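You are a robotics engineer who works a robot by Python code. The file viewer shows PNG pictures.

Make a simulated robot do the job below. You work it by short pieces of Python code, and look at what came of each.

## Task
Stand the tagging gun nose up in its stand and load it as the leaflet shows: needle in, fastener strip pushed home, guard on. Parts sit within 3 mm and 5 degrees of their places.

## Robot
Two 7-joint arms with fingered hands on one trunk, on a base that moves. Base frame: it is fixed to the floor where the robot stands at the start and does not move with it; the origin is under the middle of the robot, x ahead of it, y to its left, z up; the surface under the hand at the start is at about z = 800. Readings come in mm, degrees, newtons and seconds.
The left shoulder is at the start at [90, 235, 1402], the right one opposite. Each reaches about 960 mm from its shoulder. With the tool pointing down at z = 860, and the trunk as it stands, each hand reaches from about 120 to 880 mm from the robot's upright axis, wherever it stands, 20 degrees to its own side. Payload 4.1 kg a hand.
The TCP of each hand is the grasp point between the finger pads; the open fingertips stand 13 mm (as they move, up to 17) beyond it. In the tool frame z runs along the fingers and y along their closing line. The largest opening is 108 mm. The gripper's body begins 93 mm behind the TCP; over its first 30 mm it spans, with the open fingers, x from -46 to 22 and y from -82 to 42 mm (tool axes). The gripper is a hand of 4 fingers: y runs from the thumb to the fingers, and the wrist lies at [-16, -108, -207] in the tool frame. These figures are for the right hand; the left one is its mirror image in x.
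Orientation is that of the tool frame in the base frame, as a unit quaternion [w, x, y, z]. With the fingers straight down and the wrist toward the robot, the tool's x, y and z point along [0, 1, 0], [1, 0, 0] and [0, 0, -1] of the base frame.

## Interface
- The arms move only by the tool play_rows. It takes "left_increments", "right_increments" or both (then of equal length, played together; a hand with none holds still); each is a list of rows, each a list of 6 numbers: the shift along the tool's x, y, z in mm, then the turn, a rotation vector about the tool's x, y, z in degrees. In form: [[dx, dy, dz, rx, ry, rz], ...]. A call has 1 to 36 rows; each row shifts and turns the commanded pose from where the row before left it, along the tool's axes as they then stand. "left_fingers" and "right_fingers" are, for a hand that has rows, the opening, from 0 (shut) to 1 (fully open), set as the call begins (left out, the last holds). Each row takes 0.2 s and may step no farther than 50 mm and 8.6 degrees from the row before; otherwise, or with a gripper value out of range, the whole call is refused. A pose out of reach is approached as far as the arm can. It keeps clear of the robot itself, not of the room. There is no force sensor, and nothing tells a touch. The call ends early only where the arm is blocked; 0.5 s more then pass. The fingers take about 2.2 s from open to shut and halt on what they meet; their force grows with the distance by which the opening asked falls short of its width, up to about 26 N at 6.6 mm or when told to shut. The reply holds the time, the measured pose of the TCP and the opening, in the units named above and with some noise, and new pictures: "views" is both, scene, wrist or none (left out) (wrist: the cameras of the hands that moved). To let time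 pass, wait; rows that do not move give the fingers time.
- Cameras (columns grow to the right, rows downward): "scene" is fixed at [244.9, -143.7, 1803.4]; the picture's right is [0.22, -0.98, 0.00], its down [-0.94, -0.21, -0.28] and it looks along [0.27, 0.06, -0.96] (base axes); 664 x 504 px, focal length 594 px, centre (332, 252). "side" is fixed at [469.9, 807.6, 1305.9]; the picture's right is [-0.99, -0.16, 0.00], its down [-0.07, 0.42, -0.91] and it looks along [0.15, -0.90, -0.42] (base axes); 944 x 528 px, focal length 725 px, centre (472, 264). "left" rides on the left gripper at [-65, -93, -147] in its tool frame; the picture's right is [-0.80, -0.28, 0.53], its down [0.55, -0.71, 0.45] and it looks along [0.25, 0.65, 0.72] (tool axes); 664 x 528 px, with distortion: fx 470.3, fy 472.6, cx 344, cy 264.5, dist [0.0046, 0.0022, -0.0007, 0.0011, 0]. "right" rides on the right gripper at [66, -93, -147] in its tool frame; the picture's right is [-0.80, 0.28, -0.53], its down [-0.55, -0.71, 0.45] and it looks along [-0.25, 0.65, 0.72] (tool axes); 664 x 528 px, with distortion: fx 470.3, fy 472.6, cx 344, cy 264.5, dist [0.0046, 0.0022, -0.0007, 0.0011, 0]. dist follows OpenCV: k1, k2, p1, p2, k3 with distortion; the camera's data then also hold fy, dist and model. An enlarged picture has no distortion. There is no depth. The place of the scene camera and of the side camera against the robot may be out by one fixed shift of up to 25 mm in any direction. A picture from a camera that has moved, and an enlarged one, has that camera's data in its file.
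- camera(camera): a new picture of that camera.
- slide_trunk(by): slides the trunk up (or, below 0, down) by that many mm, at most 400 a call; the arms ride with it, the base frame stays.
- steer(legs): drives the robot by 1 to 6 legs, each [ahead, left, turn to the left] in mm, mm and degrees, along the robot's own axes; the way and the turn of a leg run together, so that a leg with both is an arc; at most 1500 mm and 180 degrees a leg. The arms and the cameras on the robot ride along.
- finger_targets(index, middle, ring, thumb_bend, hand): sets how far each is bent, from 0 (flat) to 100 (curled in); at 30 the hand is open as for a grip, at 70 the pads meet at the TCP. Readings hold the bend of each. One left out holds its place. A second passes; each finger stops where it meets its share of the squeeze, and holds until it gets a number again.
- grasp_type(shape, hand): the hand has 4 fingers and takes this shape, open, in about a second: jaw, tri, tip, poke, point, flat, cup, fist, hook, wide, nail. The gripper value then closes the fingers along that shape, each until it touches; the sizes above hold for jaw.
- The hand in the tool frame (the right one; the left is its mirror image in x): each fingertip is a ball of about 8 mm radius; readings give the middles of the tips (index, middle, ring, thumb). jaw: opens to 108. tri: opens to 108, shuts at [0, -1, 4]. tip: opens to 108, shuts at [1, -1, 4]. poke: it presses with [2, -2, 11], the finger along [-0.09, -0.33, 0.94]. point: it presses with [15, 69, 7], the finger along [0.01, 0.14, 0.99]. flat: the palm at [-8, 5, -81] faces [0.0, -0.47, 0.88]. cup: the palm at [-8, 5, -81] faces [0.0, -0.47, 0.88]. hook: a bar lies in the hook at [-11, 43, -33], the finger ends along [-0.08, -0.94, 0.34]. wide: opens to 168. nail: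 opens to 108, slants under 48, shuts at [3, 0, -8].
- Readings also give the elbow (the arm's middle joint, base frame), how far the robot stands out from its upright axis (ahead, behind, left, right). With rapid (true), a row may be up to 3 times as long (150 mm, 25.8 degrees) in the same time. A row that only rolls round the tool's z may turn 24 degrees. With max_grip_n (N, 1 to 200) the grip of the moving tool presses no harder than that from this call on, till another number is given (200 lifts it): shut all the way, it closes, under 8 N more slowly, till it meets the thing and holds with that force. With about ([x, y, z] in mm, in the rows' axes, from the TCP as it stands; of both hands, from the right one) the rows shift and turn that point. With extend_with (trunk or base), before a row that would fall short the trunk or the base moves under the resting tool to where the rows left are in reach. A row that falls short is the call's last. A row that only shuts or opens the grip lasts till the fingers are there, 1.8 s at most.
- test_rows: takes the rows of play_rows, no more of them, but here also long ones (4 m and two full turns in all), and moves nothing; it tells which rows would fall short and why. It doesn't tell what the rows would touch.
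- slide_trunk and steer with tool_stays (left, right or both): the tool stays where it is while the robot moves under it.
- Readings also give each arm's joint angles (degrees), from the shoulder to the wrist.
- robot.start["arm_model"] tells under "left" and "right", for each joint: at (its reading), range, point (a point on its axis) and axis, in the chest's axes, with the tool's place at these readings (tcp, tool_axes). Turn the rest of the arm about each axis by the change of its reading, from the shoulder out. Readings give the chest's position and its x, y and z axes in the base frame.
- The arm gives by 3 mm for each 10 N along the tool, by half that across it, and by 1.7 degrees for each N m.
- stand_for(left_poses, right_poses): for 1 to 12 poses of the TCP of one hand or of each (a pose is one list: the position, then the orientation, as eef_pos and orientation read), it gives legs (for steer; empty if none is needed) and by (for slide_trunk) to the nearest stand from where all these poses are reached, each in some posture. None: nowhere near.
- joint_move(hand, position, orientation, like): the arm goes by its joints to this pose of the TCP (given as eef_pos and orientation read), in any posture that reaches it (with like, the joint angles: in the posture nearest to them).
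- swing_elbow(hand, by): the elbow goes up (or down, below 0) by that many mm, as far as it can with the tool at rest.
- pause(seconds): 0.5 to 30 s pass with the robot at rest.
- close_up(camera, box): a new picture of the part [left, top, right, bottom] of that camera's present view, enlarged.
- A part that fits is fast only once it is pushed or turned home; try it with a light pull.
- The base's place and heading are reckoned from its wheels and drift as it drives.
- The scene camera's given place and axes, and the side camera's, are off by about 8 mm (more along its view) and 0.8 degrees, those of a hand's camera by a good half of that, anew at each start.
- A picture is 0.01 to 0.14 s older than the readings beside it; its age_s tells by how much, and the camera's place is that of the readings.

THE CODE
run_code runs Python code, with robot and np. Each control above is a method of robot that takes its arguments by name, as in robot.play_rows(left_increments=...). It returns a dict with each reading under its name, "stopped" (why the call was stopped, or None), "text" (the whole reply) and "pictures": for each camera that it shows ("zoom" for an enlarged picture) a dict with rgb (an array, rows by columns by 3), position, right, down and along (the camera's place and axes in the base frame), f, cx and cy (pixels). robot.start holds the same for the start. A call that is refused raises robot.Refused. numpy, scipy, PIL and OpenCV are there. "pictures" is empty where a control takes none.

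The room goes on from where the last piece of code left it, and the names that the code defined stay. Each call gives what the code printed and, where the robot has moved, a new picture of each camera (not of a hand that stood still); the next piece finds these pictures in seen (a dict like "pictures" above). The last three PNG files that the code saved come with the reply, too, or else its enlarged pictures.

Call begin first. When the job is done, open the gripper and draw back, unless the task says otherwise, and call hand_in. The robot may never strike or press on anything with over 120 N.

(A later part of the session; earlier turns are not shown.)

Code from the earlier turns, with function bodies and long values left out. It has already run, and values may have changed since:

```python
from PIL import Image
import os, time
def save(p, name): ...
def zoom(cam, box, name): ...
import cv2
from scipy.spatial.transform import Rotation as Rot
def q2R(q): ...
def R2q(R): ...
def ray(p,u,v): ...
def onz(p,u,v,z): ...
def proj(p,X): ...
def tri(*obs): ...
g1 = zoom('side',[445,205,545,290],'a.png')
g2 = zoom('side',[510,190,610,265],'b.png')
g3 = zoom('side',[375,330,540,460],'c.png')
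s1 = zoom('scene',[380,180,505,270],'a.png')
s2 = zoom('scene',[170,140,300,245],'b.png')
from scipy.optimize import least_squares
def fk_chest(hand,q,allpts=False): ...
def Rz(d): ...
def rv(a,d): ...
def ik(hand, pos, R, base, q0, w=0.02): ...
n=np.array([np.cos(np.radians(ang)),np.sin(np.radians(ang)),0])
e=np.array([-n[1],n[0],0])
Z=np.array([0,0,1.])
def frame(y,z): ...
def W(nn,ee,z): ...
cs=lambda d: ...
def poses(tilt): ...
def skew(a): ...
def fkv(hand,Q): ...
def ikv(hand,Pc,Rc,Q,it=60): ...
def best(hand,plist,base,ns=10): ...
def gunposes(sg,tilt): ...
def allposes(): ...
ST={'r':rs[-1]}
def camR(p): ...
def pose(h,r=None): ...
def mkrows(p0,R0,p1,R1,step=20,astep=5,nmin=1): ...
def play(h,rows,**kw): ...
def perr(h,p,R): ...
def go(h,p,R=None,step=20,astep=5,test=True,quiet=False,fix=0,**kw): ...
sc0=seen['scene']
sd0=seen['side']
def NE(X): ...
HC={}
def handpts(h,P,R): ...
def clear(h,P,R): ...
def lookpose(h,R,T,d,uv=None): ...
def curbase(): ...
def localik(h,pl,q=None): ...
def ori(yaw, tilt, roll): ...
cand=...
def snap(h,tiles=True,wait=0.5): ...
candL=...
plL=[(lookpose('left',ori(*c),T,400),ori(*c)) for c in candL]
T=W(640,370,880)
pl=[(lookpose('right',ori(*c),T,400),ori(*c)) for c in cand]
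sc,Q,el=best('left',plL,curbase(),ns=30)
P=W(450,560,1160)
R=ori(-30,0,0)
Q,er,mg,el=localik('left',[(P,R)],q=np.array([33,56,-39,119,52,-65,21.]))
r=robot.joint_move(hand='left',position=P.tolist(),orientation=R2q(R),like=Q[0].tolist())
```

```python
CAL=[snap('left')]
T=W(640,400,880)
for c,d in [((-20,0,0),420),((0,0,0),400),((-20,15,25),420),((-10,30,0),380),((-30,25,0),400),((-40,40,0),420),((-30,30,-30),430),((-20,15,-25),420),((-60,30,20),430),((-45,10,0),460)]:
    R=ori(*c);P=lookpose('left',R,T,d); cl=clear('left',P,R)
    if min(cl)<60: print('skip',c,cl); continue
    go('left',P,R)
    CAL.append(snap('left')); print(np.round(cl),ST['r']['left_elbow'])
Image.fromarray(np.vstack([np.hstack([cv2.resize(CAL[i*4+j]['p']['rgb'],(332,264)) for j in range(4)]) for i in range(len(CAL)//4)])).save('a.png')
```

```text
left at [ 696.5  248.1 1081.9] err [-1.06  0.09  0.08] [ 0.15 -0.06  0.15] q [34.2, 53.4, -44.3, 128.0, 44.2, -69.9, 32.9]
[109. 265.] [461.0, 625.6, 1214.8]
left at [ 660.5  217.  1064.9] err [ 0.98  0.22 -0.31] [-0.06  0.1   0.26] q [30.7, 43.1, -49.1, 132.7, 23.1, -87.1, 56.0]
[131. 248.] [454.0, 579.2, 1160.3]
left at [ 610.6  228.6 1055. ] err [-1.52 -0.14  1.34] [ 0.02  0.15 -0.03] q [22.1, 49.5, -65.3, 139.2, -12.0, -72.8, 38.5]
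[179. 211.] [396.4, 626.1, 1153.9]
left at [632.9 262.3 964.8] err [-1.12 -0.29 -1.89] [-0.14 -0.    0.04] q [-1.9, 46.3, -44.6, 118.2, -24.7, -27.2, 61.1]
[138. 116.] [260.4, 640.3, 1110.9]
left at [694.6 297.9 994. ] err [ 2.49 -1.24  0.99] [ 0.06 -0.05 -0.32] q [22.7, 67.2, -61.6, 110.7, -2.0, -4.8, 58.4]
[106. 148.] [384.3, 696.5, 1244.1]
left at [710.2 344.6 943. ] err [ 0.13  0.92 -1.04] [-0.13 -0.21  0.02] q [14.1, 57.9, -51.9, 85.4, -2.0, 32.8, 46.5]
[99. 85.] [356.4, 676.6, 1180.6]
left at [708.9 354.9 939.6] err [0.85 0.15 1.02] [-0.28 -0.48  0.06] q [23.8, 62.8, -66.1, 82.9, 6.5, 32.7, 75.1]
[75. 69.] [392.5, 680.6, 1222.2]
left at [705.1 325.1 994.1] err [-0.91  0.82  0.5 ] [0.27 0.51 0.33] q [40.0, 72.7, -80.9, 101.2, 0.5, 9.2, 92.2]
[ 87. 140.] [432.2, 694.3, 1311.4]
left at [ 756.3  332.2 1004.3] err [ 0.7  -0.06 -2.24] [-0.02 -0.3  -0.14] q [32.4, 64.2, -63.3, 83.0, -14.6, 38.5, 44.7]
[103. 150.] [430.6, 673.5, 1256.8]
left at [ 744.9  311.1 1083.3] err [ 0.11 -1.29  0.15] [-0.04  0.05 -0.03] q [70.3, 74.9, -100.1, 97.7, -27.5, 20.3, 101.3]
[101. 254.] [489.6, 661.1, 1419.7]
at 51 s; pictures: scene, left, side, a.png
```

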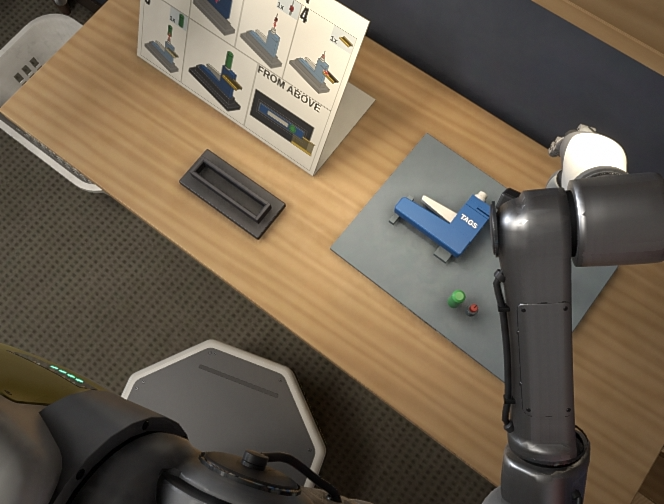

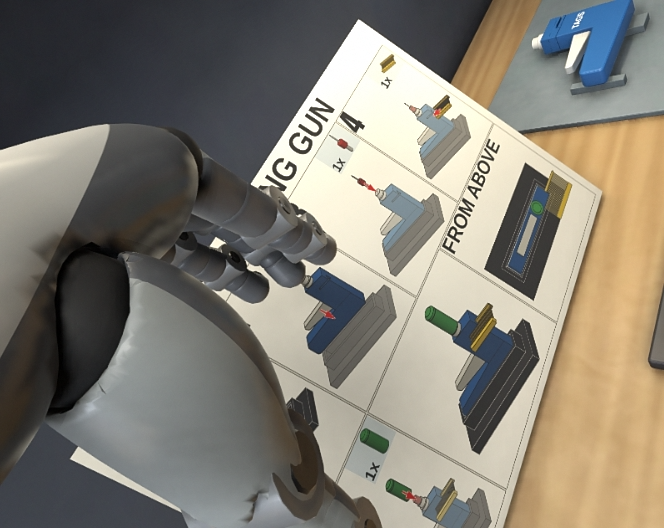

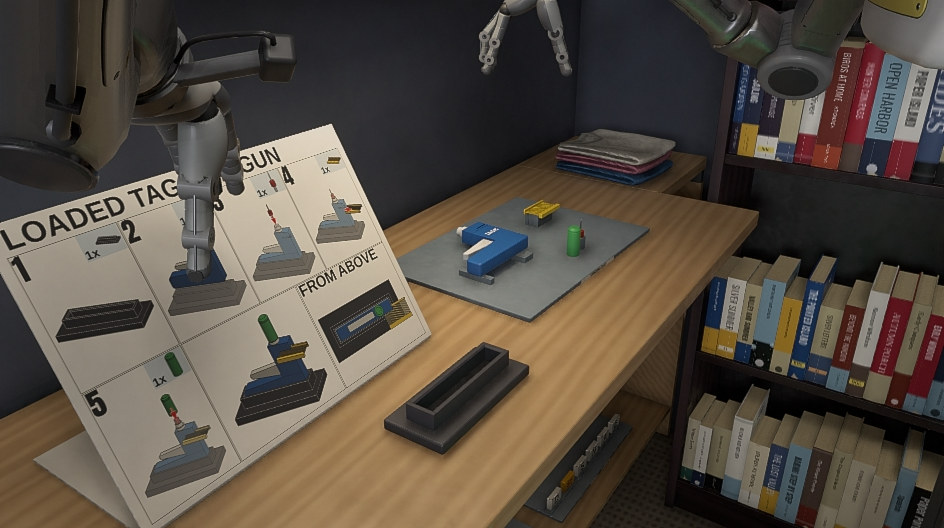

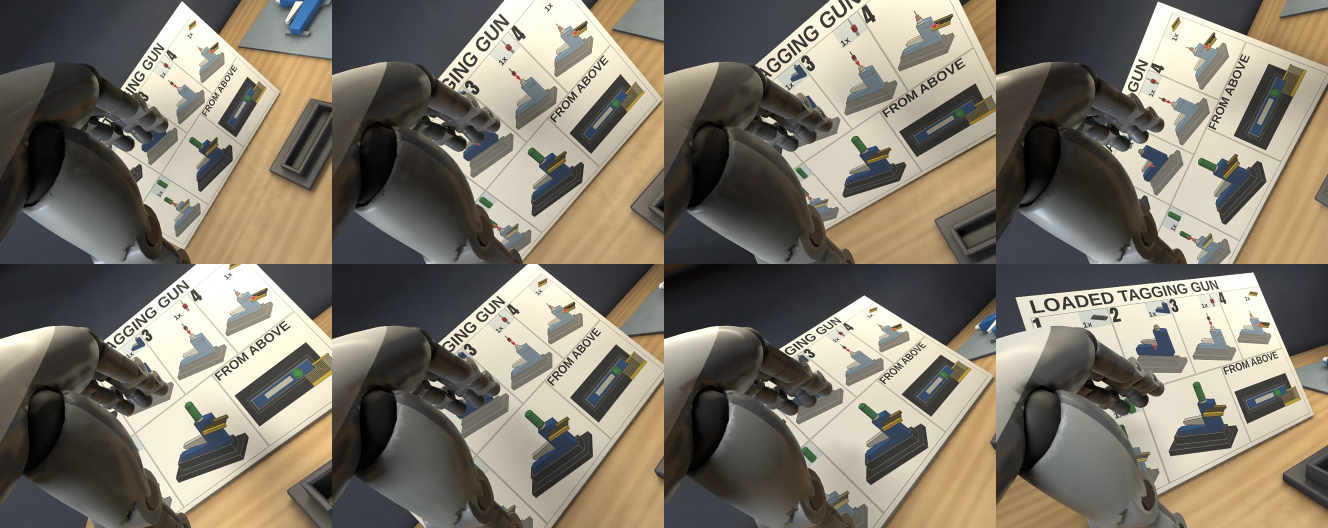

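```python
go('left',W(520,730,1130),ori(-45,10,0))
print(ST['r']['left_elbow'])
go('right',W(590,100,1080),ori(30,10,0))
T=W(640,370,880)
for c,d in [((40,0,0),420),((20,0,0),400),((20,15,-25),400),((0,20,-10),400),((-10,30,0),400),((10,30,0),380),((20,15,25),420),((30,30,30),430),((40,40,0),430),((60,30,-20),430),((55,10,0),450)]:
    R=ori(*c);P=lookpose('right',R,T,d); cl=clear('right',P,R)
    if min(cl)<55: print('skip',c,cl); continue
    try: go('right',P,R)
    except RuntimeError as ex: print(ex); continue
    CAL.append(snap('right')); print(np.round(cl),ST['r']['right_elbow'])
def sheet(lst,name,nc=4):
    ims=[cv2.resize(x,(332,264),interpolation=cv2.INTER_AREA) for x in lst]
    while len(ims)%nc: ims.append(ims[0]*0)
    Image.fromarray(np.vstack([np.hstack(ims[i:i+nc]) for i in range(0,len(ims),nc)])).save(name)
sheet([c['p']['rgb'] for c in CAL if c['h']=='right'],'a.png')
```

```text
left at [ 773.7  450.2 1131. ] err [-2.21  1.57  1.  ] [ 0.09 -0.02  0.21] q [66.7, 84.4, -94.2, 86.2, -20.7, 40.3, 90.3]
[439.5, 698.6, 1437.9]
right at [ 576.7 -154.6 1081.1] err [-1.65 -0.93  1.1 ] [-0.1   0.17  0.19] q [4.3, 32.0, -17.7, 141.3, 17.1, -85.7, 26.3]
right at [ 623.2  -39.  1085.2] err [-0.11 -0.65 -0.68] [ 0.25 -0.05 -0.23] q [22.6, 23.8, -30.5, 132.4, 21.3, -99.5, 29.5]
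[ 64. 269.] [308.8, -240.1, 1075.1]
right at [ 603.5    7.7 1069.4] err [-0.03  1.34  0.26] [ 0.15 -0.33  0.04] q [21.5, 14.3, -41.4, 130.3, -1.4, -108.6, 46.0]
[ 90. 252.] [308.2, -176.1, 1052.0]
right at [ 562.6   80.  1047.7] err [-1.95 -0.03  0.13] [-0.36  0.07 -0.16] q [26.2, 9.5, -72.2, 118.9, -32.6, -115.7, 47.3]
[160. 205.] [325.8, -136.9, 1053.7]
right at [ 547.8  100.7 1026.2] err [ 0.26 -0.75  0.83] [ 0.02  0.18 -0.14] q [11.8, -0.7, -65.7, 110.7, -50.9, -108.4, 59.5]
[172. 181.] [240.8, -68.0, 1018.4]
right at [524.9 125.8 979.9] err [ 0.05  0.65 -0.51] [ 0.49 -0.36 -0.09] q [5.5, -1.0, -71.7, 98.8, -64.1, -104.0, 84.2]
[186. 130.] [197.7, -58.7, 1011.5]
right at [534.9  45.7 971. ] err [-1.64 -0.05 -0.37] [ 0.29 -0.11  0.2 ] q [6.7, 22.1, -72.0, 116.1, -53.7, -85.9, 81.4]
[139. 121.] [188.4, -211.8, 1031.9]
right at [540.6 -50.9 996.1] err [1.31 0.26 0.11] [-0.05  0.31 -0.22] q [4.0, 51.5, -55.7, 132.8, -17.2, -53.3, 92.5]
[105. 143.] [148.9, -376.3, 1133.7]
right at [518.2 -72.9 939.5] err [ 0.69  0.05 -1.28] [ 0.28 -0.22  0.21] q [-17.8, 39.2, -35.3, 113.6, -45.3, -12.5, 101.2]
[120.  71.] [24.1, -297.5, 1095.2]
right at [516.2 -67.2 953.2] err [-1.47  0.7   1.11] [-0.37 -0.02  0.02] q [-20.7, 34.2, -31.5, 113.5, -68.7, -9.6, 87.6]
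[107.  93.] [9.1, -268.0, 1084.1]
right at [ 567.3  -90.5 1012.8] err [ 0.91 -1.29 -0.22] [ 0.44 -0.26 -0.46] q [9.5, 63.6, -58.5, 123.4, -41.5, -25.1, 68.4]
[103. 157.] [167.6, -425.4, 1207.0]
right at [ 609.7  -90.  1082.3] err [0.49 1.85 1.57] [-0.07  0.05  0.29] q [49.3, 74.2, -79.8, 134.4, 17.7, -38.9, 63.6]
[ 65. 252.] [295.0, -444.4, 1348.0]
at 78 s; pictures: scene, right, left, side, a.png
```

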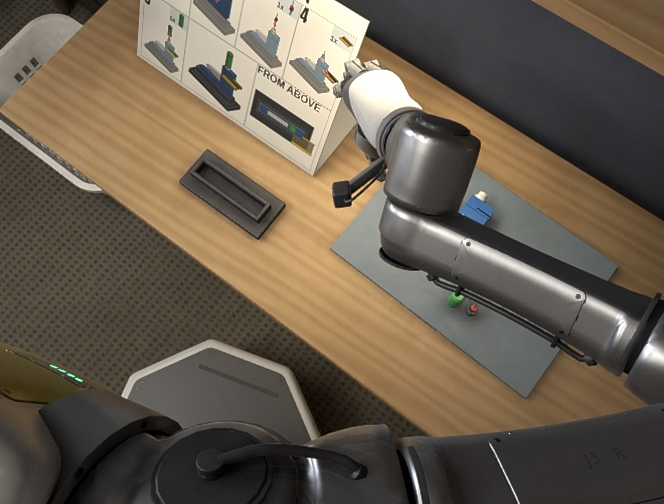

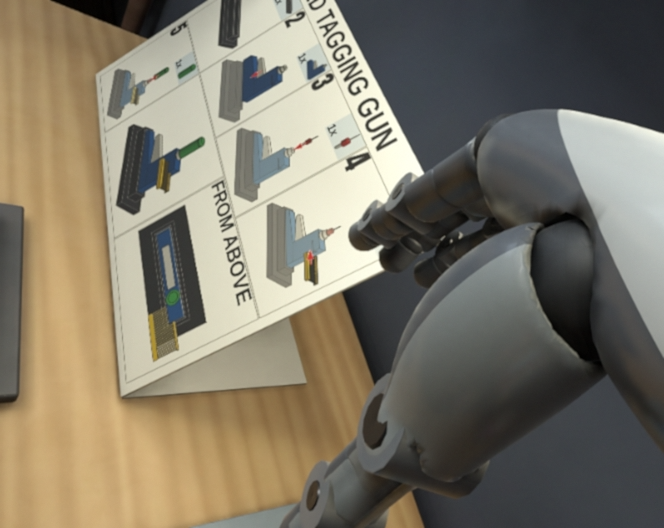

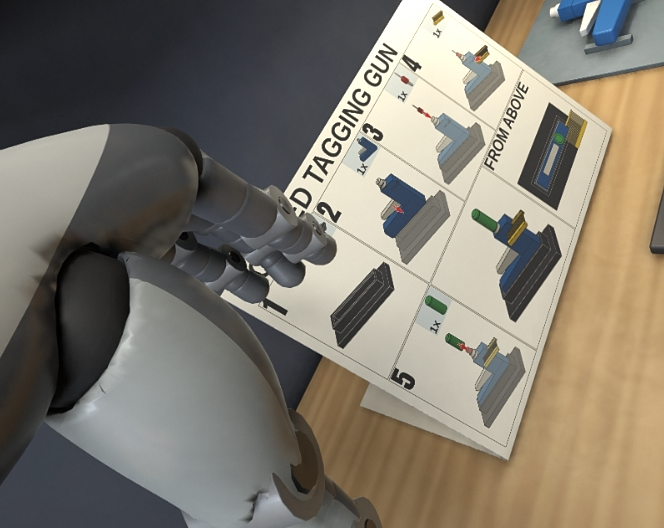

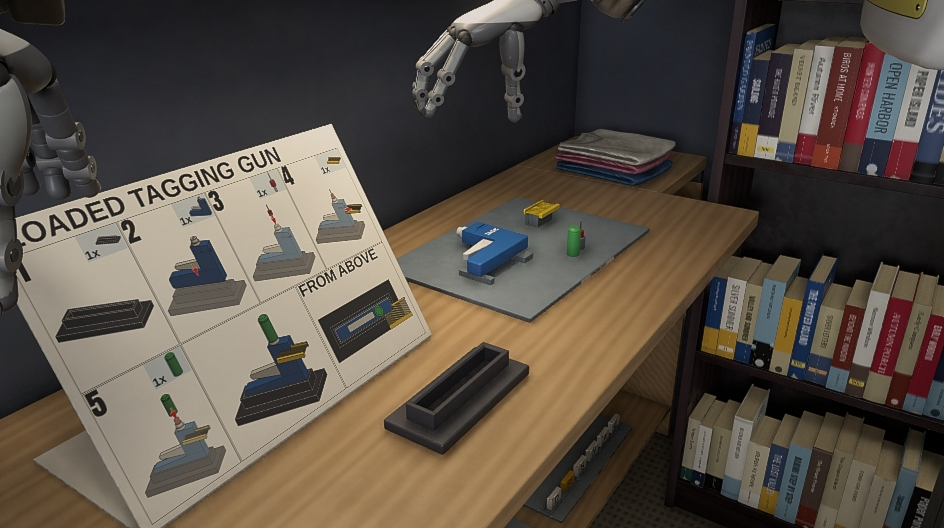

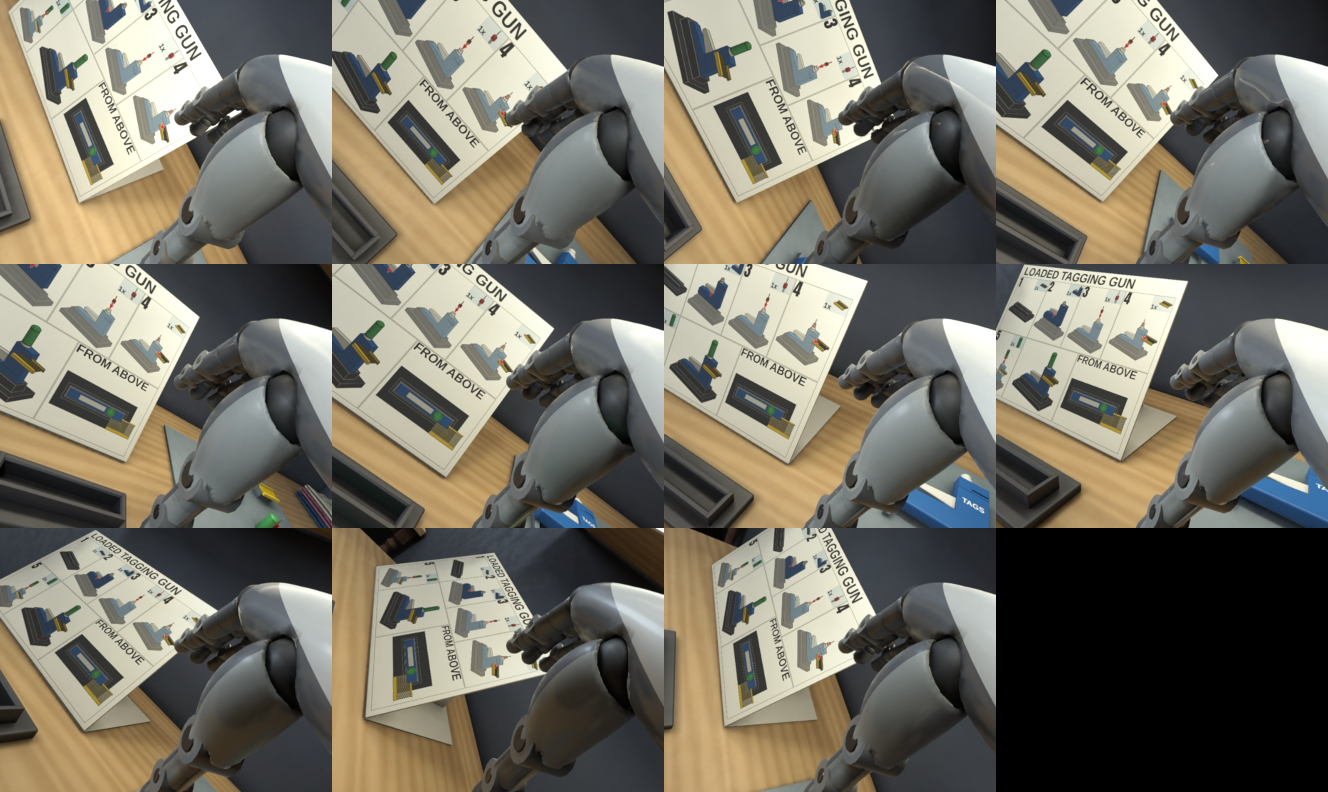

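```python
cref=snap('left'); CAL.append(cref)
FIX={'side':[robot.close_up(camera='side',box=b)['pictures']['zoom'] for b in ([130,120,440,294],[100,280,440,470],[60,380,324,528])],
     'scene':[robot.close_up(camera='scene',box=b)['pictures']['zoom'] for b in ([130,0,270,106],[220,0,380,121],[220,70,360,176])]}
LO=W(607,680,810); LU=-e; LV=n*143+Z*267; LV=LV/np.linalg.norm(LV); PPM=3
def Kof(p): return np.array([[p['f'],0,p['cx']-0.5],[0,p.get('fy',p['f']),p['cy']-0.5],[0,0,1]])
def Hplane(p):
    Rc=camR(p); A=np.stack([LU/PPM,-LV/PPM,LO+LV*310-LU*10-p['position']],1)
    return Kof(p)@Rc.T@A   # rect px -> image px
SZ=(440*PPM,320*PPM)
def gray(p): return cv2.cvtColor(p['rgb'],cv2.COLOR_RGB2GRAY)
def rect(g,H): 
    im=cv2.warpPerspective(g,H,SZ,flags=cv2.INTER_CUBIC|cv2.WARP_INVERSE_MAP)
    m=cv2.warpPerspective(np.ones_like(g),H,SZ,flags=cv2.INTER_NEAREST|cv2.WARP_INVERSE_MAP)
    return im,m
ref=np.zeros(SZ[::-1],np.uint8)
for t in cref['tiles'][::-1]:
    im,m=rect(gray(t),Hplane(t)); ref[m>0]=im[m>0]
Image.fromarray(ref).save('a.png')
# pixel convention test
za=robot.close_up(camera='left',box=[400,100,664,310])['pictures']['zoom']; zb=robot.close_up(camera='left',box=[490,140,540,180])['pictures']['zoom']
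for off in (0,0.5):
    Ka=Kof(za).copy();Kb=Kof(zb).copy(); Ka[:2,2]+=0.5-off; Kb[:2,2]+=0.5-off
    H=Ka@np.linalg.inv(Kb); w=cv2.warpPerspective(gray(za),H,(664,528),flags=cv2.INTER_CUBIC|cv2.WARP_INVERSE_MAP)
    print(off,zb['f']/za['f'],cv2.findTransformECC(cv2.GaussianBlur(gray(zb),(0,0),3).astype(np.float32),w.astype(np.float32),np.eye(2,3,dtype=np.float32),cv2.MOTION_TRANSLATION)[1][:,2])
print({k:v for k,v in za.items() if k!='rgb'})
for c in CAL:
    P,R=pose(c['h'],c['r']); print(c['h'],R.T@(c['p']['position']-P),np.degrees(Rot.from_matrix(HC[c['h']][1].T@R.T@camR(c['p'])).as_rotvec()))
```

```text
0 5.249025258518393 [-1.31 -1.25]
0.5 5.249025258518393 [0.66 0.71]
{'position': array([ 673. ,  534.3, 1261.5]), 'right': array([-0.81, -0.11, -0.57]), 'down': array([ 0.29,  0.77, -0.56]), 'along': array([ 0.5 , -0.62, -0.6 ]), 'f': 1179.8, 'cx': -137.6, 'cy': 410.0, 'age_s': 0.038}
left [ -67.45  -92.18 -148.5 ] [-0.07 -0.04  0.07]
left [ -66.84  -90.37 -147.28] [-0.01 -0.02 -0.02]
left [ -66.35  -92.28 -148.37] [ 0.02  0.1  -0.01]
left [ -64.84  -91.44 -147.1 ] [ 0.03  0.06 -0.01]
left [ -65.02  -90.44 -147.88] [-0.02  0.01 -0.  ]
left [ -66.03  -91.29 -146.54] [ 0.07  0.04 -0.07]
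left [ -65.25  -93.23 -147.97] [ 0.   -0.05 -0.02]
left [ -66.15  -92.8  -149.12] [-0.17  0.13  0.04]
left [ -64.71  -91.51 -147.19] [-0.06  0.01 -0.01]
left [ -64.78  -91.97 -147.67] [-0.04  0.12  0.08]
left [ -65.48  -91.53 -149.12] [-0.05  0.07 -0.12]
right [  66.    -91.94 -147.32] [ 0.29 -0.16  0.2 ]
right [  65.88  -92.17 -146.26] [0.22 0.06 0.29]
right [  66.75  -91.54 -146.76] [ 0.19 -0.25  0.2 ]
right [  68.18  -92.74 -146.21] [ 0.1  -0.08  0.16]
right [  67.03  -91.97 -147.88] [ 0.24 -0.08  0.22]
right [  66.84  -91.73 -146.94] [0.16 0.14 0.22]
right [  66.33  -92.77 -145.99] [ 0.29 -0.01  0.06]
right [  66.73  -91.19 -146.54] [ 0.11 -0.04  0.22]
right [  64.99  -91.35 -145.15] [ 0.08 -0.02  0.07]
right [  66.02  -90.01 -148.18] [ 0.19 -0.02  0.15]
right [  66.79  -92.29 -146.11] [0.09 0.08 0.17]
left [ -65.34  -90.97 -147.24] [-0.04  0.02 -0.08]
at 78 s; pictures: scene, side, a.png
```

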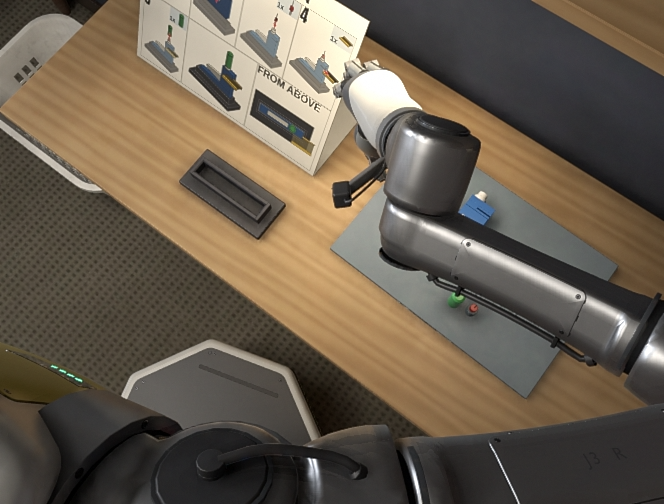

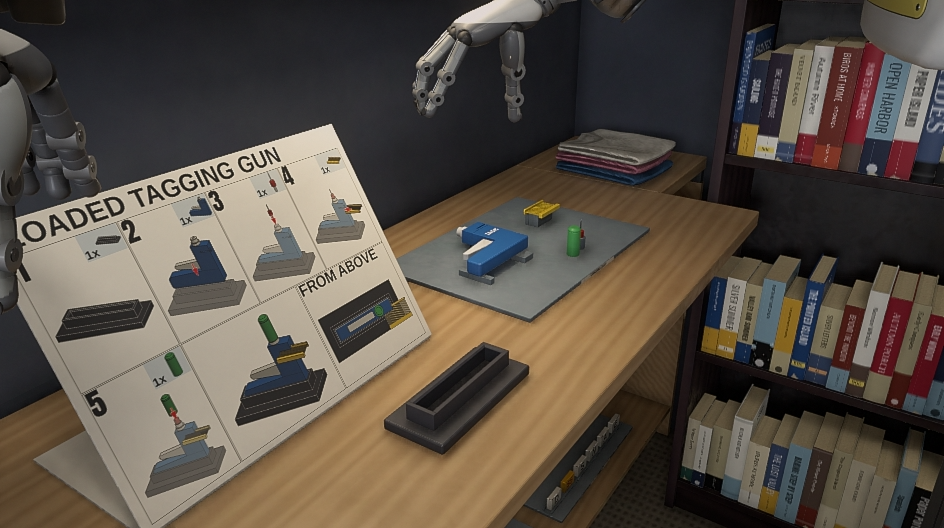

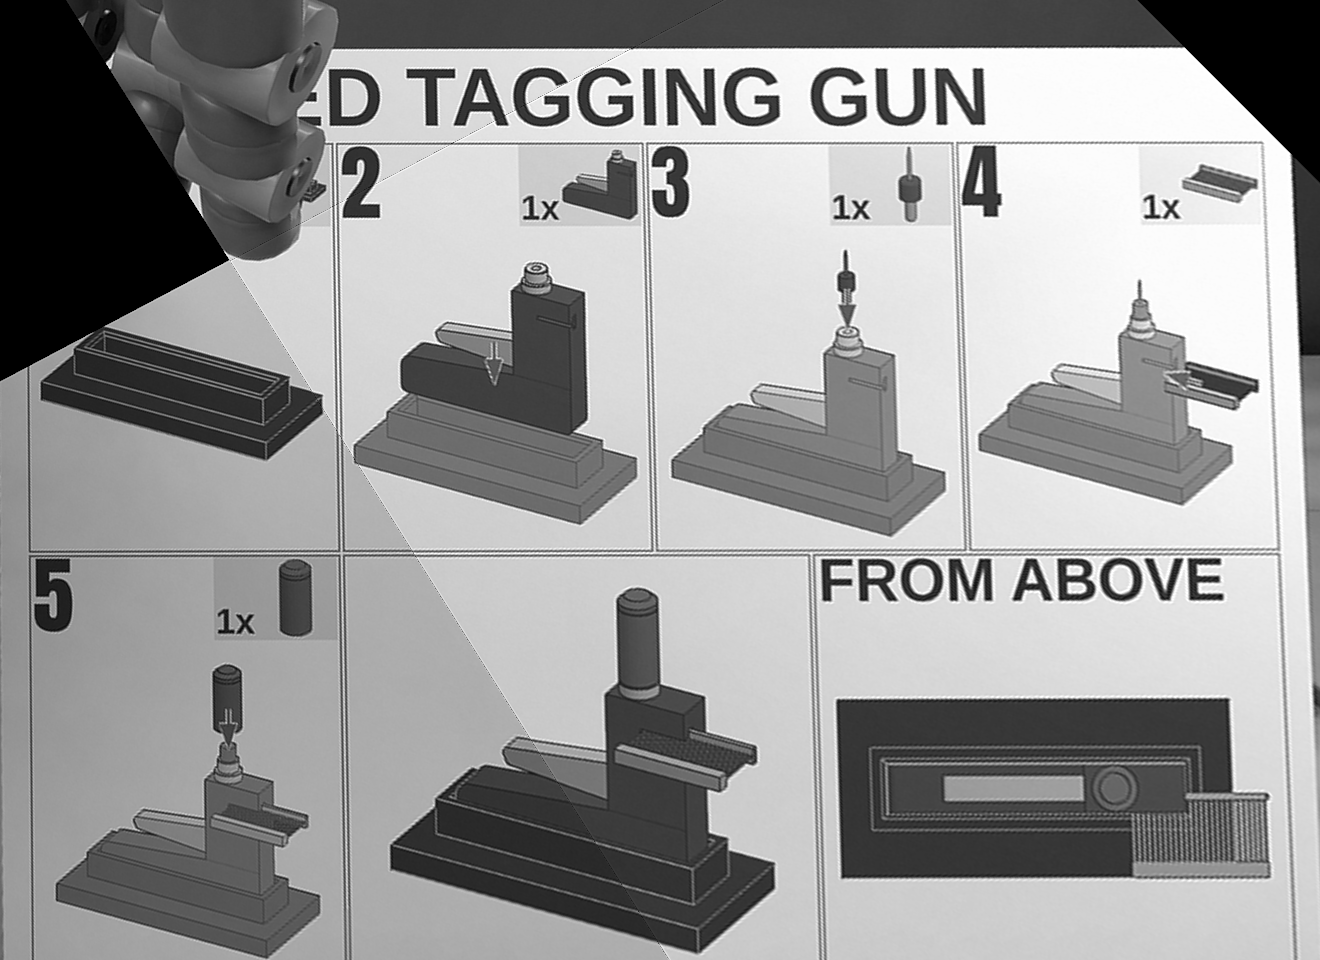

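```python
sift=cv2.SIFT_create(4000)
def norm(im):
    f=im.astype(np.float32); m=cv2.GaussianBlur(f,(0,0),25)
    return np.clip(128+100*(f/(m+5)-1),0,255).astype(np.uint8)
refmask=np.zeros_like(ref); refmask[60:950,30:1275]=255; refmask[:400,:350]=0
refb=cv2.GaussianBlur(ref,(0,0),1.2)
kr,dr=sift.detectAndCompute(norm(refb),refmask)
FP=cv2.goodFeaturesToTrack(cv2.GaussianBlur(ref,(0,0),2),260,0.01,24,mask=refmask,blockSize=15)[:,0].round().astype(int)
FP=FP[(FP[:,0]>26)&(FP[:,0]<SZ[0]-26)&(FP[:,1]>26)&(FP[:,1]<SZ[1]-26)]
bf=cv2.BFMatcher()
def matchtile(t,H0=None):
    g=gray(t);H=Hplane(t) if H0 is None else H0
    im,m=rect(g,H)
    if m.mean()<0.015: return None
    k,d=sift.detectAndCompute(norm(cv2.GaussianBlur(im,(0,0),1.0)),cv2.erode(m,np.ones((15,15),np.uint8))*255)
    if d is None or len(k)<10: return None
    ms=[a for a,b in bf.knnMatch(d,dr,k=2) if a.distance<0.8*b.distance]
    A=np.array([kr[a.trainIdx].pt for a in ms]);B=np.array([k[a.queryIdx].pt for a in ms])
    if len(ms)<8: return None
    ok=np.linalg.norm(A-B,axis=1)<130; A=A[ok];B=B[ok]
    if len(A)<8: return None
    G,inl=cv2.findHomography(A,B,cv2.RANSAC,3)
    if G is None or inl.sum()<10: return None
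    H=H@G
    for it in range(2):
        im,m=rect(g,H); im=cv2.GaussianBlur(im,(0,0),1.2); ids=[];pp=[]
        for i,(x,y) in enumerate(FP):
            if m[y-25:y+26,x-25:x+26].min()==0: continue
            cc=cv2.matchTemplate(im[y-25:y+26,x-25:x+26],refb[y-19:y+20,x-19:x+20],cv2.TM_CCOEFF_NORMED)
            _,mx,_,(a,b)=cv2.minMaxLoc(cc)
            if mx<0.9 or not(0<a<12 and 0<b<12): continue
            gx=(cc[b,a+1]-cc[b,a-1])/2;gy=(cc[b+1,a]-cc[b-1,a])/2
            Hs=np.array([[cc[b,a+1]+cc[b,a-1]-2*mx,(cc[b+1,a+1]+cc[b-1,a-1]-cc[b+1,a-1]-cc[b-1,a+1])/4],[0,cc[b+1,a]+cc[b-1,a]-2*mx]]);Hs[1,0]=Hs[0,1]
            if np.linalg.eigvalsh(Hs).max()>-0.002: continue
            dd=-np.linalg.solve(Hs,[gx,gy])
            if np.abs(dd).max()>1: continue
            ids.append(i);pp.append([x+a-6+dd[0],y+b-6+dd[1]])
        if len(ids)<6: return None
        uv=cv2.perspectiveTransform(np.array([pp],float),H)[0]
        H2,inl=cv2.findHomography(FP[ids].astype(float),uv,cv2.RANSAC,1.5)
        if H2 is None: return None
        H=H2
    inl=inl[:,0]>0; K=Kof(t)
    return np.array(ids)[inl],(uv[inl]-K[:2,2])/np.array([K[0,0],K[1,1]])
def matchview(tiles):
    o=[matchtile(t) for t in tiles]; o=[x for x in o if x is not None]
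    if not o: return None
    return np.concatenate([x[0] for x in o]),np.concatenate([x[1] for x in o])
t0=time.time()
VIEWS=[]
for c in CAL: 
    c['m']=matchview(c['tiles']); VIEWS.append((c['h'],c['tiles'][0],c['m']))
for k in FIX: VIEWS.append((k,FIX[k][0],matchview(FIX[k])))
print(len(FP),[(v[0],None if v[2] is None else len(v[2][0])) for v in VIEWS],time.time()-t0)
```

```text
201 [('left', 135), ('left', 129), ('left', 127), ('left', 123), ('left', 128), ('left', 125), ('left', 134), ('left', 146), ('left', 145), ('left', 106), ('left', 128), ('right', 130), ('right', 95), ('right', 115), ('right', 87), ('right', 101), ('right', 99), ('right', 130), ('right', 179), ('right', 167), ('right', 160), ('right', 161), ('left', 183), ('side', 198), ('scene', 189)] 131.1545433998108
at 78 s; pictures: none, as the robot has not moved
```

```python
from scipy.sparse import lil_matrix
import pickle
# leaflet frame: x right, y down (rect px / PPM), z into the sheet
XY0=FP/PPM
init=[]
for nm,t,(ids,xy) in VIEWS:
    ok,rvec,tvec=cv2.solvePnP(np.c_[XY0[ids],np.zeros(len(ids))],xy,np.eye(3),None,flags=cv2.SOLVEPNP_SQPNP)
    init.append(np.r_[rvec[:,0],tvec[:,0]])
nv=len(VIEWS);vi=np.concatenate([[i]*len(v[2][0]) for i,v in enumerate(VIEWS)]);pi=np.concatenate([v[2][0] for v in VIEWS]);ob=np.concatenate([v[2][1] for v in VIEWS])
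wt=np.array([v[1]['f'] for v in VIEWS])[vi]
def resid(x):
    V=x[:6*nv].reshape(nv,6);X=np.c_[x[6*nv:].reshape(-1,2),np.zeros(len(FP))]
    Rm=Rot.from_rotvec(V[:,:3]).as_matrix()
    c=np.einsum('nij,nj->ni',Rm[vi],X[pi])+V[vi,3:]
    return np.r_[((c[:,:2]/c[:,2:]-ob)*wt[:,None]).ravel(),1e-3*(x[6*nv:]-XY0.ravel())]
def jac(x):
    r0=resid(x);J=np.zeros((len(r0),len(x)));rows=np.arange(len(vi))*2
    for k in range(6):
        h=1e-6 if k<3 else 1e-4; x1=x.copy();x1[k:6*nv:6]+=h;d=(resid(x1)-r0)/h
        J[rows,vi*6+k]=d[rows];J[rows+1,vi*6+k]=d[rows+1]
    for k in range(2):
        x1=x.copy();x1[6*nv+k::2]+=1e-4;d=(resid(x1)-r0)/1e-4
        J[rows,6*nv+pi*2+k]=d[rows];J[rows+1,6*nv+pi*2+k]=d[rows+1]
    J[2*len(vi):,6*nv:]=np.eye(2*len(FP))*1e-3
    return r0,J
x=np.r_[np.concatenate(init),XY0.ravel()]
for it in range(8):
    r0,J=jac(x); w=1/np.sqrt(1+(r0/0.4)**2); Jw=J*w[:,None]
    x=x-np.linalg.solve(Jw.T@Jw,Jw.T@(r0*w))
r0=resid(x)[:2*len(vi)];print('rms px',r0.std(),np.median(np.abs(r0)))
VP=x[:6*nv].reshape(nv,6);XYL=x[6*nv:].reshape(-1,2)
RcL=Rot.from_rotvec(VP[:,:3]).as_matrix().transpose(0,2,1); CL=-np.einsum('nij,nj->ni',RcL,VP[:,3:])
def fitmount(src):
    idx=[i for i,v in enumerate(VIEWS) if v[0] in('left','right')]
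    if src=='cam': G=[(VIEWS[i][1]['position'],camR(VIEWS[i][1])) for i in idx]
    else: G=[pose(CAL[i]['h'],CAL[i]['r']) for i in idx]
    RL0=np.stack([LU,-LV,np.cross(LU,-LV)],1)
    def f(y):
        RL=Rot.from_rotvec(y[:3]).as_matrix()@RL0;tL=y[3:6];s=y[6];out=[]
        for i,(P,R) in zip(idx,G):
            h=VIEWS[i][0];m=y[7:13] if h=='left' else y[13:19]
            Rm=Rot.from_rotvec(m[:3]).as_matrix()@(np.eye(3) if src=='cam' else HC[h][1])
            out.append(np.r_[P+R@m[3:]-(tL+s*RL@CL[i]),400*Rot.from_matrix(R@Rm@(RL@RcL[i]).T).as_rotvec()])
        return np.concatenate(out)
    y0=np.r_[0,0,0,LO+LV*310-LU*10,1,0,0,0,np.zeros(3) if src=='cam' else HC['left'][0],0,0,0,np.zeros(3) if src=='cam' else HC['right'][0]]
    s=least_squares(f,y0,x_scale=np.r_[[.01]*3,[1]*3,.01,([.01]*3+[1]*3)*2]); r=s.fun.reshape(-1,6); r[:,3:]*=57.3/400
    return s.x,r,Rot.from_rotvec(s.x[:3]).as_matrix()@RL0
for src in('cam','eef'):
    y,r,RL=fitmount(src);print(src,'std',r.std(0),'scale',y[6]);print(' left',np.degrees(y[7:10]),y[10:13],' right',np.degrees(y[13:16]),y[16:19]);print(r)
```

```text
rms px 0.08605200846686624 0.04880813135065691
cam std [0.6  0.6  0.61 0.05 0.05 0.05] scale 0.9613312803646611
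 left [-0.04 -0.12 -0.03] [ 2.58 -1.75 13.15]  right [-0.41  0.15 -0.17] [-0.89  1.98  4.77]
[[-1.   -0.41  0.75  0.06 -0.06 -0.06]
 [-0.09 -1.29  0.01  0.   -0.07  0.06]
 [-0.17  0.02  0.64 -0.03 -0.03  0.04]
 [ 1.12  0.15  1.23  0.02  0.1   0.03]
 [ 0.11  0.18 -0.06 -0.01  0.03  0.  ]
 [ 0.81 -1.03 -0.54 -0.03  0.01 -0.06]
 [-0.22  0.79 -0.27  0.03  0.02 -0.02]
 [-1.15  0.15  0.17  0.01  0.   -0.02]
 [-0.57  0.25 -0.31  0.08 -0.07  0.08]
 [ 0.71  0.25 -0.74  0.04  0.   -0.05]
 [ 0.32 -0.26 -0.08 -0.05  0.06 -0.03]
 [ 0.04 -0.11  0.92 -0.02 -0.02  0.01]
 [ 0.24 -0.46 -0.47  0.   -0.06 -0.04]
 [-0.15  0.86 -0.3   0.09 -0.05  0.04]
 [-0.28  0.82 -0.41  0.06  0.07  0.1 ]
 [-0.16 -0.22  0.66  0.01  0.    0.06]
 [-1.1  -0.59 -0.33  0.02 -0.04 -0.05]
 [ 0.05  0.36 -0.57 -0.08 -0.06 -0.06]
 [ 0.97  0.27 -0.18  0.05  0.04 -0.04]
 [ 0.24 -0.97 -0.61 -0.07  0.08 -0.01]
 [-0.38  0.36  1.37 -0.05  0.06  0.03]
 [-0.04  1.03 -0.69 -0.08 -0.04 -0.06]
 [ 0.69 -0.15 -0.18 -0.03 -0.02  0.04]]
eef std [0.58 0.48 0.64 0.06 0.06 0.07] scale 0.9613357600941362
 left [ 0.01  0.03 -0.19] [ -66.38  -82.75 -137.61]  right [ 0.15 -0.12  0.11] [  64.24  -90.73 -142.02]
[[ 0.58  0.28  0.06 -0.    0.   -0.05]
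 [-0.33  0.34  0.56  0.02 -0.04  0.04]
 [ 0.73  0.12  0.06  0.02 -0.07  0.1 ]
 [ 0.18 -0.1   0.95  0.02  0.05  0.09]
 [-0.86  0.13 -0.83 -0.05  0.05 -0.03]
 [ 0.69 -0.05  0.41  0.07  0.02 -0.04]
 [ 0.16 -0.44  0.61  0.09  0.09 -0.1 ]
 [ 0.22 -1.12  0.03 -0.1  -0.05  0.04]
 [-1.05 -0.13  1.09  0.07 -0.05  0.04]
 [ 0.02  0.35 -1.   -0.06  0.05 -0.01]
 [ 0.07 -0.25 -1.31 -0.01 -0.04 -0.09]
 [ 0.13  0.22  0.48 -0.14 -0.03 -0.1 ]
 [ 0.61  0.07  0.16  0.02  0.05  0.06]
 [-0.21  0.71  0.07 -0.05 -0.17 -0.06]
 [-0.2  -0.63  0.82  0.05 -0.    0.11]
 [ 0.22 -0.7  -0.32  0.01  0.06 -0.01]
 [-1.05 -0.71 -0.67  0.08  0.03  0.1 ]
 [ 0.66  0.22  0.04  0.03  0.01 -0.12]
 [ 0.41  0.34 -0.94  0.01 -0.07 -0.01]
 [-1.21  0.25  0.07  0.01 -0.    0.03]
 [-0.51 -0.32 -0.75 -0.07  0.08 -0.  ]
 [ 0.62  0.85  0.04  0.01 -0.01  0.05]
 [ 0.13  0.58  0.39  0.02 -0.06 -0.01]]
at 78 s; pictures: none, as the robot has not moved
```

```python
RL0=np.stack([LU,-LV,np.cross(LU,-LV)],1)
HV=[(CAL[i]['h'],pose(CAL[i]['h'],CAL[i]['r']),(VIEWS[i][1]['position'],camR(VIEWS[i][1])),CL[i],RcL[i]) for i in range(len(CAL))]
NOM={}
for h in('left','right'):
    a=[(R.T@(C-P),R.T@Rc) for hh,(P,R),(C,Rc),_,_ in HV if hh==h]
    NOM[h]=(np.mean([x[0] for x in a],0),Rot.from_matrix([x[1] for x in a]).mean().as_matrix())
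    print(h,NOM[h][0])
def toolfrom(h,PR,CR):
    (P,R),(C,Rc)=PR,CR; R2=Rc@NOM[h][1].T; Rm=Rot.from_matrix([R,R2]).mean([0.4,0.6]).as_matrix()
    return (P+C-Rm@NOM[h][0])/2,Rm
def jointfit(HV):
    def f(y):
        RL=Rot.from_rotvec(y[:3]).as_matrix()@RL0;tL=y[3:6];s=y[6];out=[]
        for h,PR,CR,cl,rl in HV:
            P,R=toolfrom(h,PR,CR); m=y[7:13] if h=='left' else y[13:19]
            Rm=Rot.from_rotvec(m[:3]).as_matrix()@NOM[h][1]
            out.append(np.r_[(P+R@m[3:]-(tL+s*RL@cl))/0.45,np.degrees(Rot.from_matrix(R@Rm@(RL@rl).T).as_rotvec())/0.04])
        return np.concatenate(out)
    y0=np.r_[0,0,0,LO+LV*310-LU*10,1,0,0,0,NOM['left'][0],0,0,0,NOM['right'][0]]
    s=least_squares(f,y0,x_scale=np.r_[[.01]*3,[1]*3,.01,([.01]*3+[1]*3)*2]);y=s.x
    sd=np.sqrt(np.diag(np.linalg.inv(s.jac.T@s.jac)))
    print('res',s.fun.reshape(-1,6).std(0),'scale',y[6],sd[6]*100,'%  t sd',sd[3:6]);print('left',y[10:13],sd[10:13],'right',y[16:19],sd[16:19])
    return y
def setworld(y):
    global RLW,TLW,SLW,XW,MOUNT,FIXP
    RLW=Rot.from_rotvec(y[:3]).as_matrix()@RL0;TLW=y[3:6];SLW=y[6]
    XW=TLW+SLW*np.c_[XYL,np.zeros(len(XYL))]@RLW.T
    MOUNT={h:(m[3:],Rot.from_rotvec(m[:3]).as_matrix()@NOM[h][1]) for h,m in(('left',y[7:13]),('right',y[13:19]))}
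    FIXP={v[0]:(TLW+SLW*RLW@CL[i],RLW@RcL[i]) for i,v in enumerate(VIEWS) if v[0] in('side','scene')}
yW=jointfit(HV);setworld(yW)
for k in FIXP: print(k,FIXP[k][0]-FIX[k][0]['position'],np.degrees(Rot.from_matrix(FIXP[k][1]@camR(FIX[k][0]).T).as_rotvec()))
print('leaflet x axis',RLW[:,0],np.degrees(np.arctan2(RLW[1,0],RLW[0,0]))+90)
def setpose(p,C,Rc):
    q=dict(p);q['position']=np.array(C);q['right'],q['down'],q['along']=Rc.T; return q
def fixp(p,cam): return setpose(p,*FIXP[cam])
S1,S2,G1,G2,G3=fixp(s1,'scene'),fixp(s2,'scene'),fixp(g1,'side'),fixp(g2,'side'),fixp(g3,'side')
print('head',tri((S1,613,173),(G1,367,104)),tri((S1,495,89),(G1,267,155)),tri((S1,370,243),(G1,478,217)))
for a,b in [((180,78),(263,296)),((114,151),(379,343)),((198,44),(173,366)),((64,198),(413,472)),((443,474),(764,146))]: print(tri((S2,*a),(G3,*b)))
print(tri((fixp(sc0,'scene'),331,247),(fixp(sd0,'side'),531,319)),tri((fixp(sc0,'scene'),527,397),(fixp(sd0,'side'),649,226)))
```

```text
left [ -65.69  -91.67 -147.83]
right [  66.5   -91.79 -146.67]
res [1.04 0.85 1.01 0.93 1.13 1.15] scale 0.9611928050807026 0.18880404095300202 %  t sd [0.47 0.53 0.47]
left [ -65.88  -82.66 -137.72] [0.27 0.6  0.74] right [  64.67  -90.54 -141.93] [0.27 0.57 0.72]
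side [-10.48  -8.79 -11.56] [ 0.24 -0.24  0.36]
scene [ -1.01  -0.8  -26.12] [ 0.83 -0.03 -0.04]
leaflet x axis [-0.42 -0.91 -0.01] -24.64525982195545
head (array([ 641.66, -323.5 ,  839.89]), [0.04, 0.04]) (array([ 661.86, -282.97,  840.18]), [0.0, 0.0]) (array([ 601.97, -252.6 ,  839.53]), [0.58, 0.58])
(array([636.69, 185.43, 834.43]), [0.09, 0.09])
(array([603.  , 200.57, 834.99]), [0.57, 0.57])
(array([660.73, 190.33, 812.62]), [0.24, 0.24])
(array([590.03, 221.62, 812.35]), [0.29, 0.29])
(array([517.03,  58.84, 811.71]), [0.19, 0.19])
(array([528.49, -65.63, 806.82]), [1.65, 1.65]) (array([ 352.83, -421.02,  811.35]), [0.16, 0.16])
at 78 s; pictures: none, as the robot has not moved
```

```python
def truecam(h,r,p):
    P,R=toolfrom(h,pose(h,r),(p['position'],camR(p)))
    return P+R@MOUNT[h][0],R@MOUNT[h][1],P,R
def Hleaf(p):
    # rect px -> image px, via the fitted leaflet
    Xs=XW; uv=projp(p,Xs); H,_=cv2.findHomography(FP.astype(float),uv-0.5,0); return H
def projp(p,X):
    X=np.atleast_2d(X); c=(X-p['position'])@np.stack([p['right'],p['down'],p['along']],1)
    if p.get('dist') is not None: return np.atleast_2d(proj(p,X))
    return np.stack([p['cx']+p['f']*c[:,0]/c[:,2],p['cy']+p.get('fy',p['f'])*c[:,1]/c[:,2]],1)
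HRW,_=cv2.findHomography(FP.astype(float),XYL,0)
def Hleaf(p):
    A=np.stack([SLW*RLW[:,0],SLW*RLW[:,1],TLW-p['position']],1)
    return Kof(p)@camR(p).T@A@HRW
def fastmatch(t,S=12):
    H=Hleaf(t); g=gray(t); K=Kof(t)
    dep=(XW-t['position'])@t['along']; uv=projp(t,XW); hh,ww=g.shape
    cand=np.where((dep>50)&(uv[:,0]>0)&(uv[:,0]<ww)&(uv[:,1]>0)&(uv[:,1]<hh))[0]
    ids=[];pp=[];w=19+S
    for i in cand:
        x,y=FP[i]; Hi=H@np.array([[1,0,x-w],[0,1,y-w],[0,0,1.]])
        cr=cv2.perspectiveTransform(np.array([[[S-3,S-3],[2*w-S+3,S-3],[S-3,2*w-S+3],[2*w-S+3,2*w-S+3]]],float),Hi)[0]
        if cr.min()<0 or cr[:,0].max()>ww-1 or cr[:,1].max()>hh-1: continue
        im=cv2.GaussianBlur(cv2.warpPerspective(g,Hi,(2*w+1,2*w+1),flags=cv2.INTER_CUBIC|cv2.WARP_INVERSE_MAP,borderMode=cv2.BORDER_REPLICATE),(0,0),1.2)
        cc=cv2.matchTemplate(im,refb[y-19:y+20,x-19:x+20],cv2.TM_CCOEFF_NORMED)
        _,mx,_,(a,b)=cv2.minMaxLoc(cc)
        if mx<0.9 or not(0<a<2*S and 0<b<2*S): continue
        gx=(cc[b,a+1]-cc[b,a-1])/2;gy=(cc[b+1,a]-cc[b-1,a])/2
        Hs=np.array([[cc[b,a+1]+cc[b,a-1]-2*mx,(cc[b+1,a+1]+cc[b-1,a-1]-cc[b+1,a-1]-cc[b-1,a+1])/4],[0,cc[b+1,a]+cc[b-1,a]-2*mx]]);Hs[1,0]=Hs[0,1]
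        if np.linalg.eigvalsh(Hs).max()>-0.002: continue
        dd=-np.linalg.solve(Hs,[gx,gy])
        if np.abs(dd).max()>1: continue
        ids.append(i);pp.append([x+a-S+dd[0],y+b-S+dd[1]])
    if not ids: return None
    uv=cv2.perspectiveTransform(np.array([pp],float),H)[0]
    return np.array(ids),(uv-K[:2,2])/np.array([K[0,0],K[1,1]])
def locate(tiles,C,Rc):
    o=[fastmatch(setpose(t,C,Rc)) for t in tiles];o=[x for x in o if x is not None]
    if not o or sum(len(x[0]) for x in o)<6: return C,Rc,0,None
    ids=np.concatenate([x[0] for x in o]);xy=np.concatenate([x[1] for x in o]);f=tiles[0]['f']
    def res(y):
        c=(XW[ids]-C-y[3:])@(Rot.from_rotvec(np.radians(y[:3])).as_matrix()@Rc)
        return np.r_[((c[:,:2]/c[:,2:]-xy)*f/0.15).ravel(),y[:3]/0.08,y[3:]/0.7]
    s=least_squares(res,np.zeros(6),loss='soft_l1',f_scale=2.5)
    return C+s.x[3:],Rot.from_rotvec(np.radians(s.x[:3])).as_matrix()@Rc,len(ids),(np.round(s.x,2),round(float(np.median(np.abs(s.fun[:-6]))*0.15),2))
class V: pass
def view(h,loc=True,wait=0.5):
    v=V();v.h=h
    if h in('side','scene'):
        v.C,v.R=FIXP[h]; v.p=setpose(robot.camera(camera=h)['pictures'][h],v.C,v.R); return v
    if wait: ST['r']=robot.pause(seconds=wait)
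    r=ST['r']; p=robot.camera(camera=h)['pictures'][h]; v.r={k:x for k,x in r.items() if k!='pictures'}; v.raw=p
    v.C,v.R,v.P,v.RT=truecam(h,r,p); v.n=0; v.C0,v.R0=v.C,v.R
    if loc:
        q=setpose(p,v.C,v.R);q0=dict(q);q0['dist']=None;uv=projp(q0,XW);dep=(XW-v.C)@v.R[:,2];tiles=[]
        for box in([0,0,332,264],[332,0,664,264],[0,264,332,528],[332,264,664,528]):
            if (box[:2]==[332,264] and h=='right') or (box[:2]==[0,264] and h=='left'): continue
            if ((dep>50)&(uv[:,0]>box[0])&(uv[:,0]<box[2])&(uv[:,1]>box[1])&(uv[:,1]<box[3])).sum()>=3:
                tiles.append(robot.close_up(camera=h,box=box)['pictures']['zoom'])
        if tiles:
            v.C,v.R,v.n,inf=locate(tiles,v.C,v.R); print(h,'leaflet pts',v.n,inf)
            if v.n: v.RT=v.R@MOUNT[h][1].T; v.P=v.C-v.RT@MOUNT[h][0]
    v.p=setpose(p,v.C,v.R); return v
def zat(v,X,size,name=None):
    # enlarged picture about a point; size = picture height in mm at that point
    p=v.p; uv=projp(p,X)[0]; d=(np.array(X)-v.C)@v.R[:,2]; hh,ww=p['rgb'].shape[:2]
    s=max(size*p['f']/d,hh/8)/2; sx=s*ww/hh; s=min(s,hh/2); sx=min(sx,ww/2)
    u=np.clip(uv[0],sx,ww-sx);w=np.clip(uv[1],s,hh-s)
    z=robot.close_up(camera=v.h,box=[int(round(u-sx)),int(round(w-s)),int(round(u+sx)),int(round(w+s))])['pictures']['zoom']
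    z=setpose(z,v.C,v.R)
    if name: save(z,name)
    return z
HC={h:MOUNT[h] for h in MOUNT}
t0=time.time();v=view('right');print(time.time()-t0)
Tg=np.array([641,-322,828.])
for c in [(60,30,20),(70,40,0),(90,40,0),(50,35,30),(70,20,0)]:
    R=ori(*c);P=lookpose('right',R,Tg,260,(200,330)); Q,er,mg,el=localik('right',[(P,R)]); print(c,NE(P),clear('right',P,R),NE(P+R@MOUNT['right'][0]),Q.round(),er,mg,el)
```

```text
right leaflet pts 164 (array([ 0.04,  0.01,  0.02, -0.26, -0.98,  0.29]), 0.05)
6.598552703857422
(60, 30, 20) [ 739.21 -115.36  876.86] (np.float64(306.8121899868272), np.float64(11.762947870416042)) [ 634.89 -227.61  971.94] [[ 35.  52. -98.  28.  33.  72.  63.]] [0.] [26.41] [[ 304.77 -378.07 1191.46]]
(70, 40, 0) [ 731.2  -113.21  883.28] (np.float64(303.2666833229638), np.float64(24.095755715170526)) [ 615.51 -241.99  933.81] [[ 31.  51. -89.  28.  30.  79.  40.]] [0.] [25.8] [[ 290.16 -374.55 1177.06]]
(90, 40, 0) [ 759.76 -103.1   883.28] (np.float64(297.6398242281712), np.float64(24.095755715170526)) [ 695.08 -263.69  933.81] [[  38.   38. -147.    3.   89.  108.   43.]] [145.53] [0.] [[ 329.74 -321.01 1143.74]]
(50, 35, 30) [ 723.42 -125.16  859.95] (np.float64(330.2473567236807), np.float64(-13.830358437502582)) [ 605.15 -229.01  948.  ] [[ 26.  51. -83.  30.  33.  69.  69.]] [0.] [28.36] [[ 270.01 -373.3  1164.4 ]]
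(70, 20, 0) [739.24 -91.14 905.91] (np.float64(271.86059432113683), np.float64(65.69635999175887)) [ 632.76 -194.59 1008.31] [[ 36.  67. -86.  60.  11.  46.  50.]] [0.] [57.75] [[ 273.54 -432.5  1271.14]]
at 79 s; pictures: scene, side, 228_zoom.png, 229_zoom.png, 230_zoom.png
```

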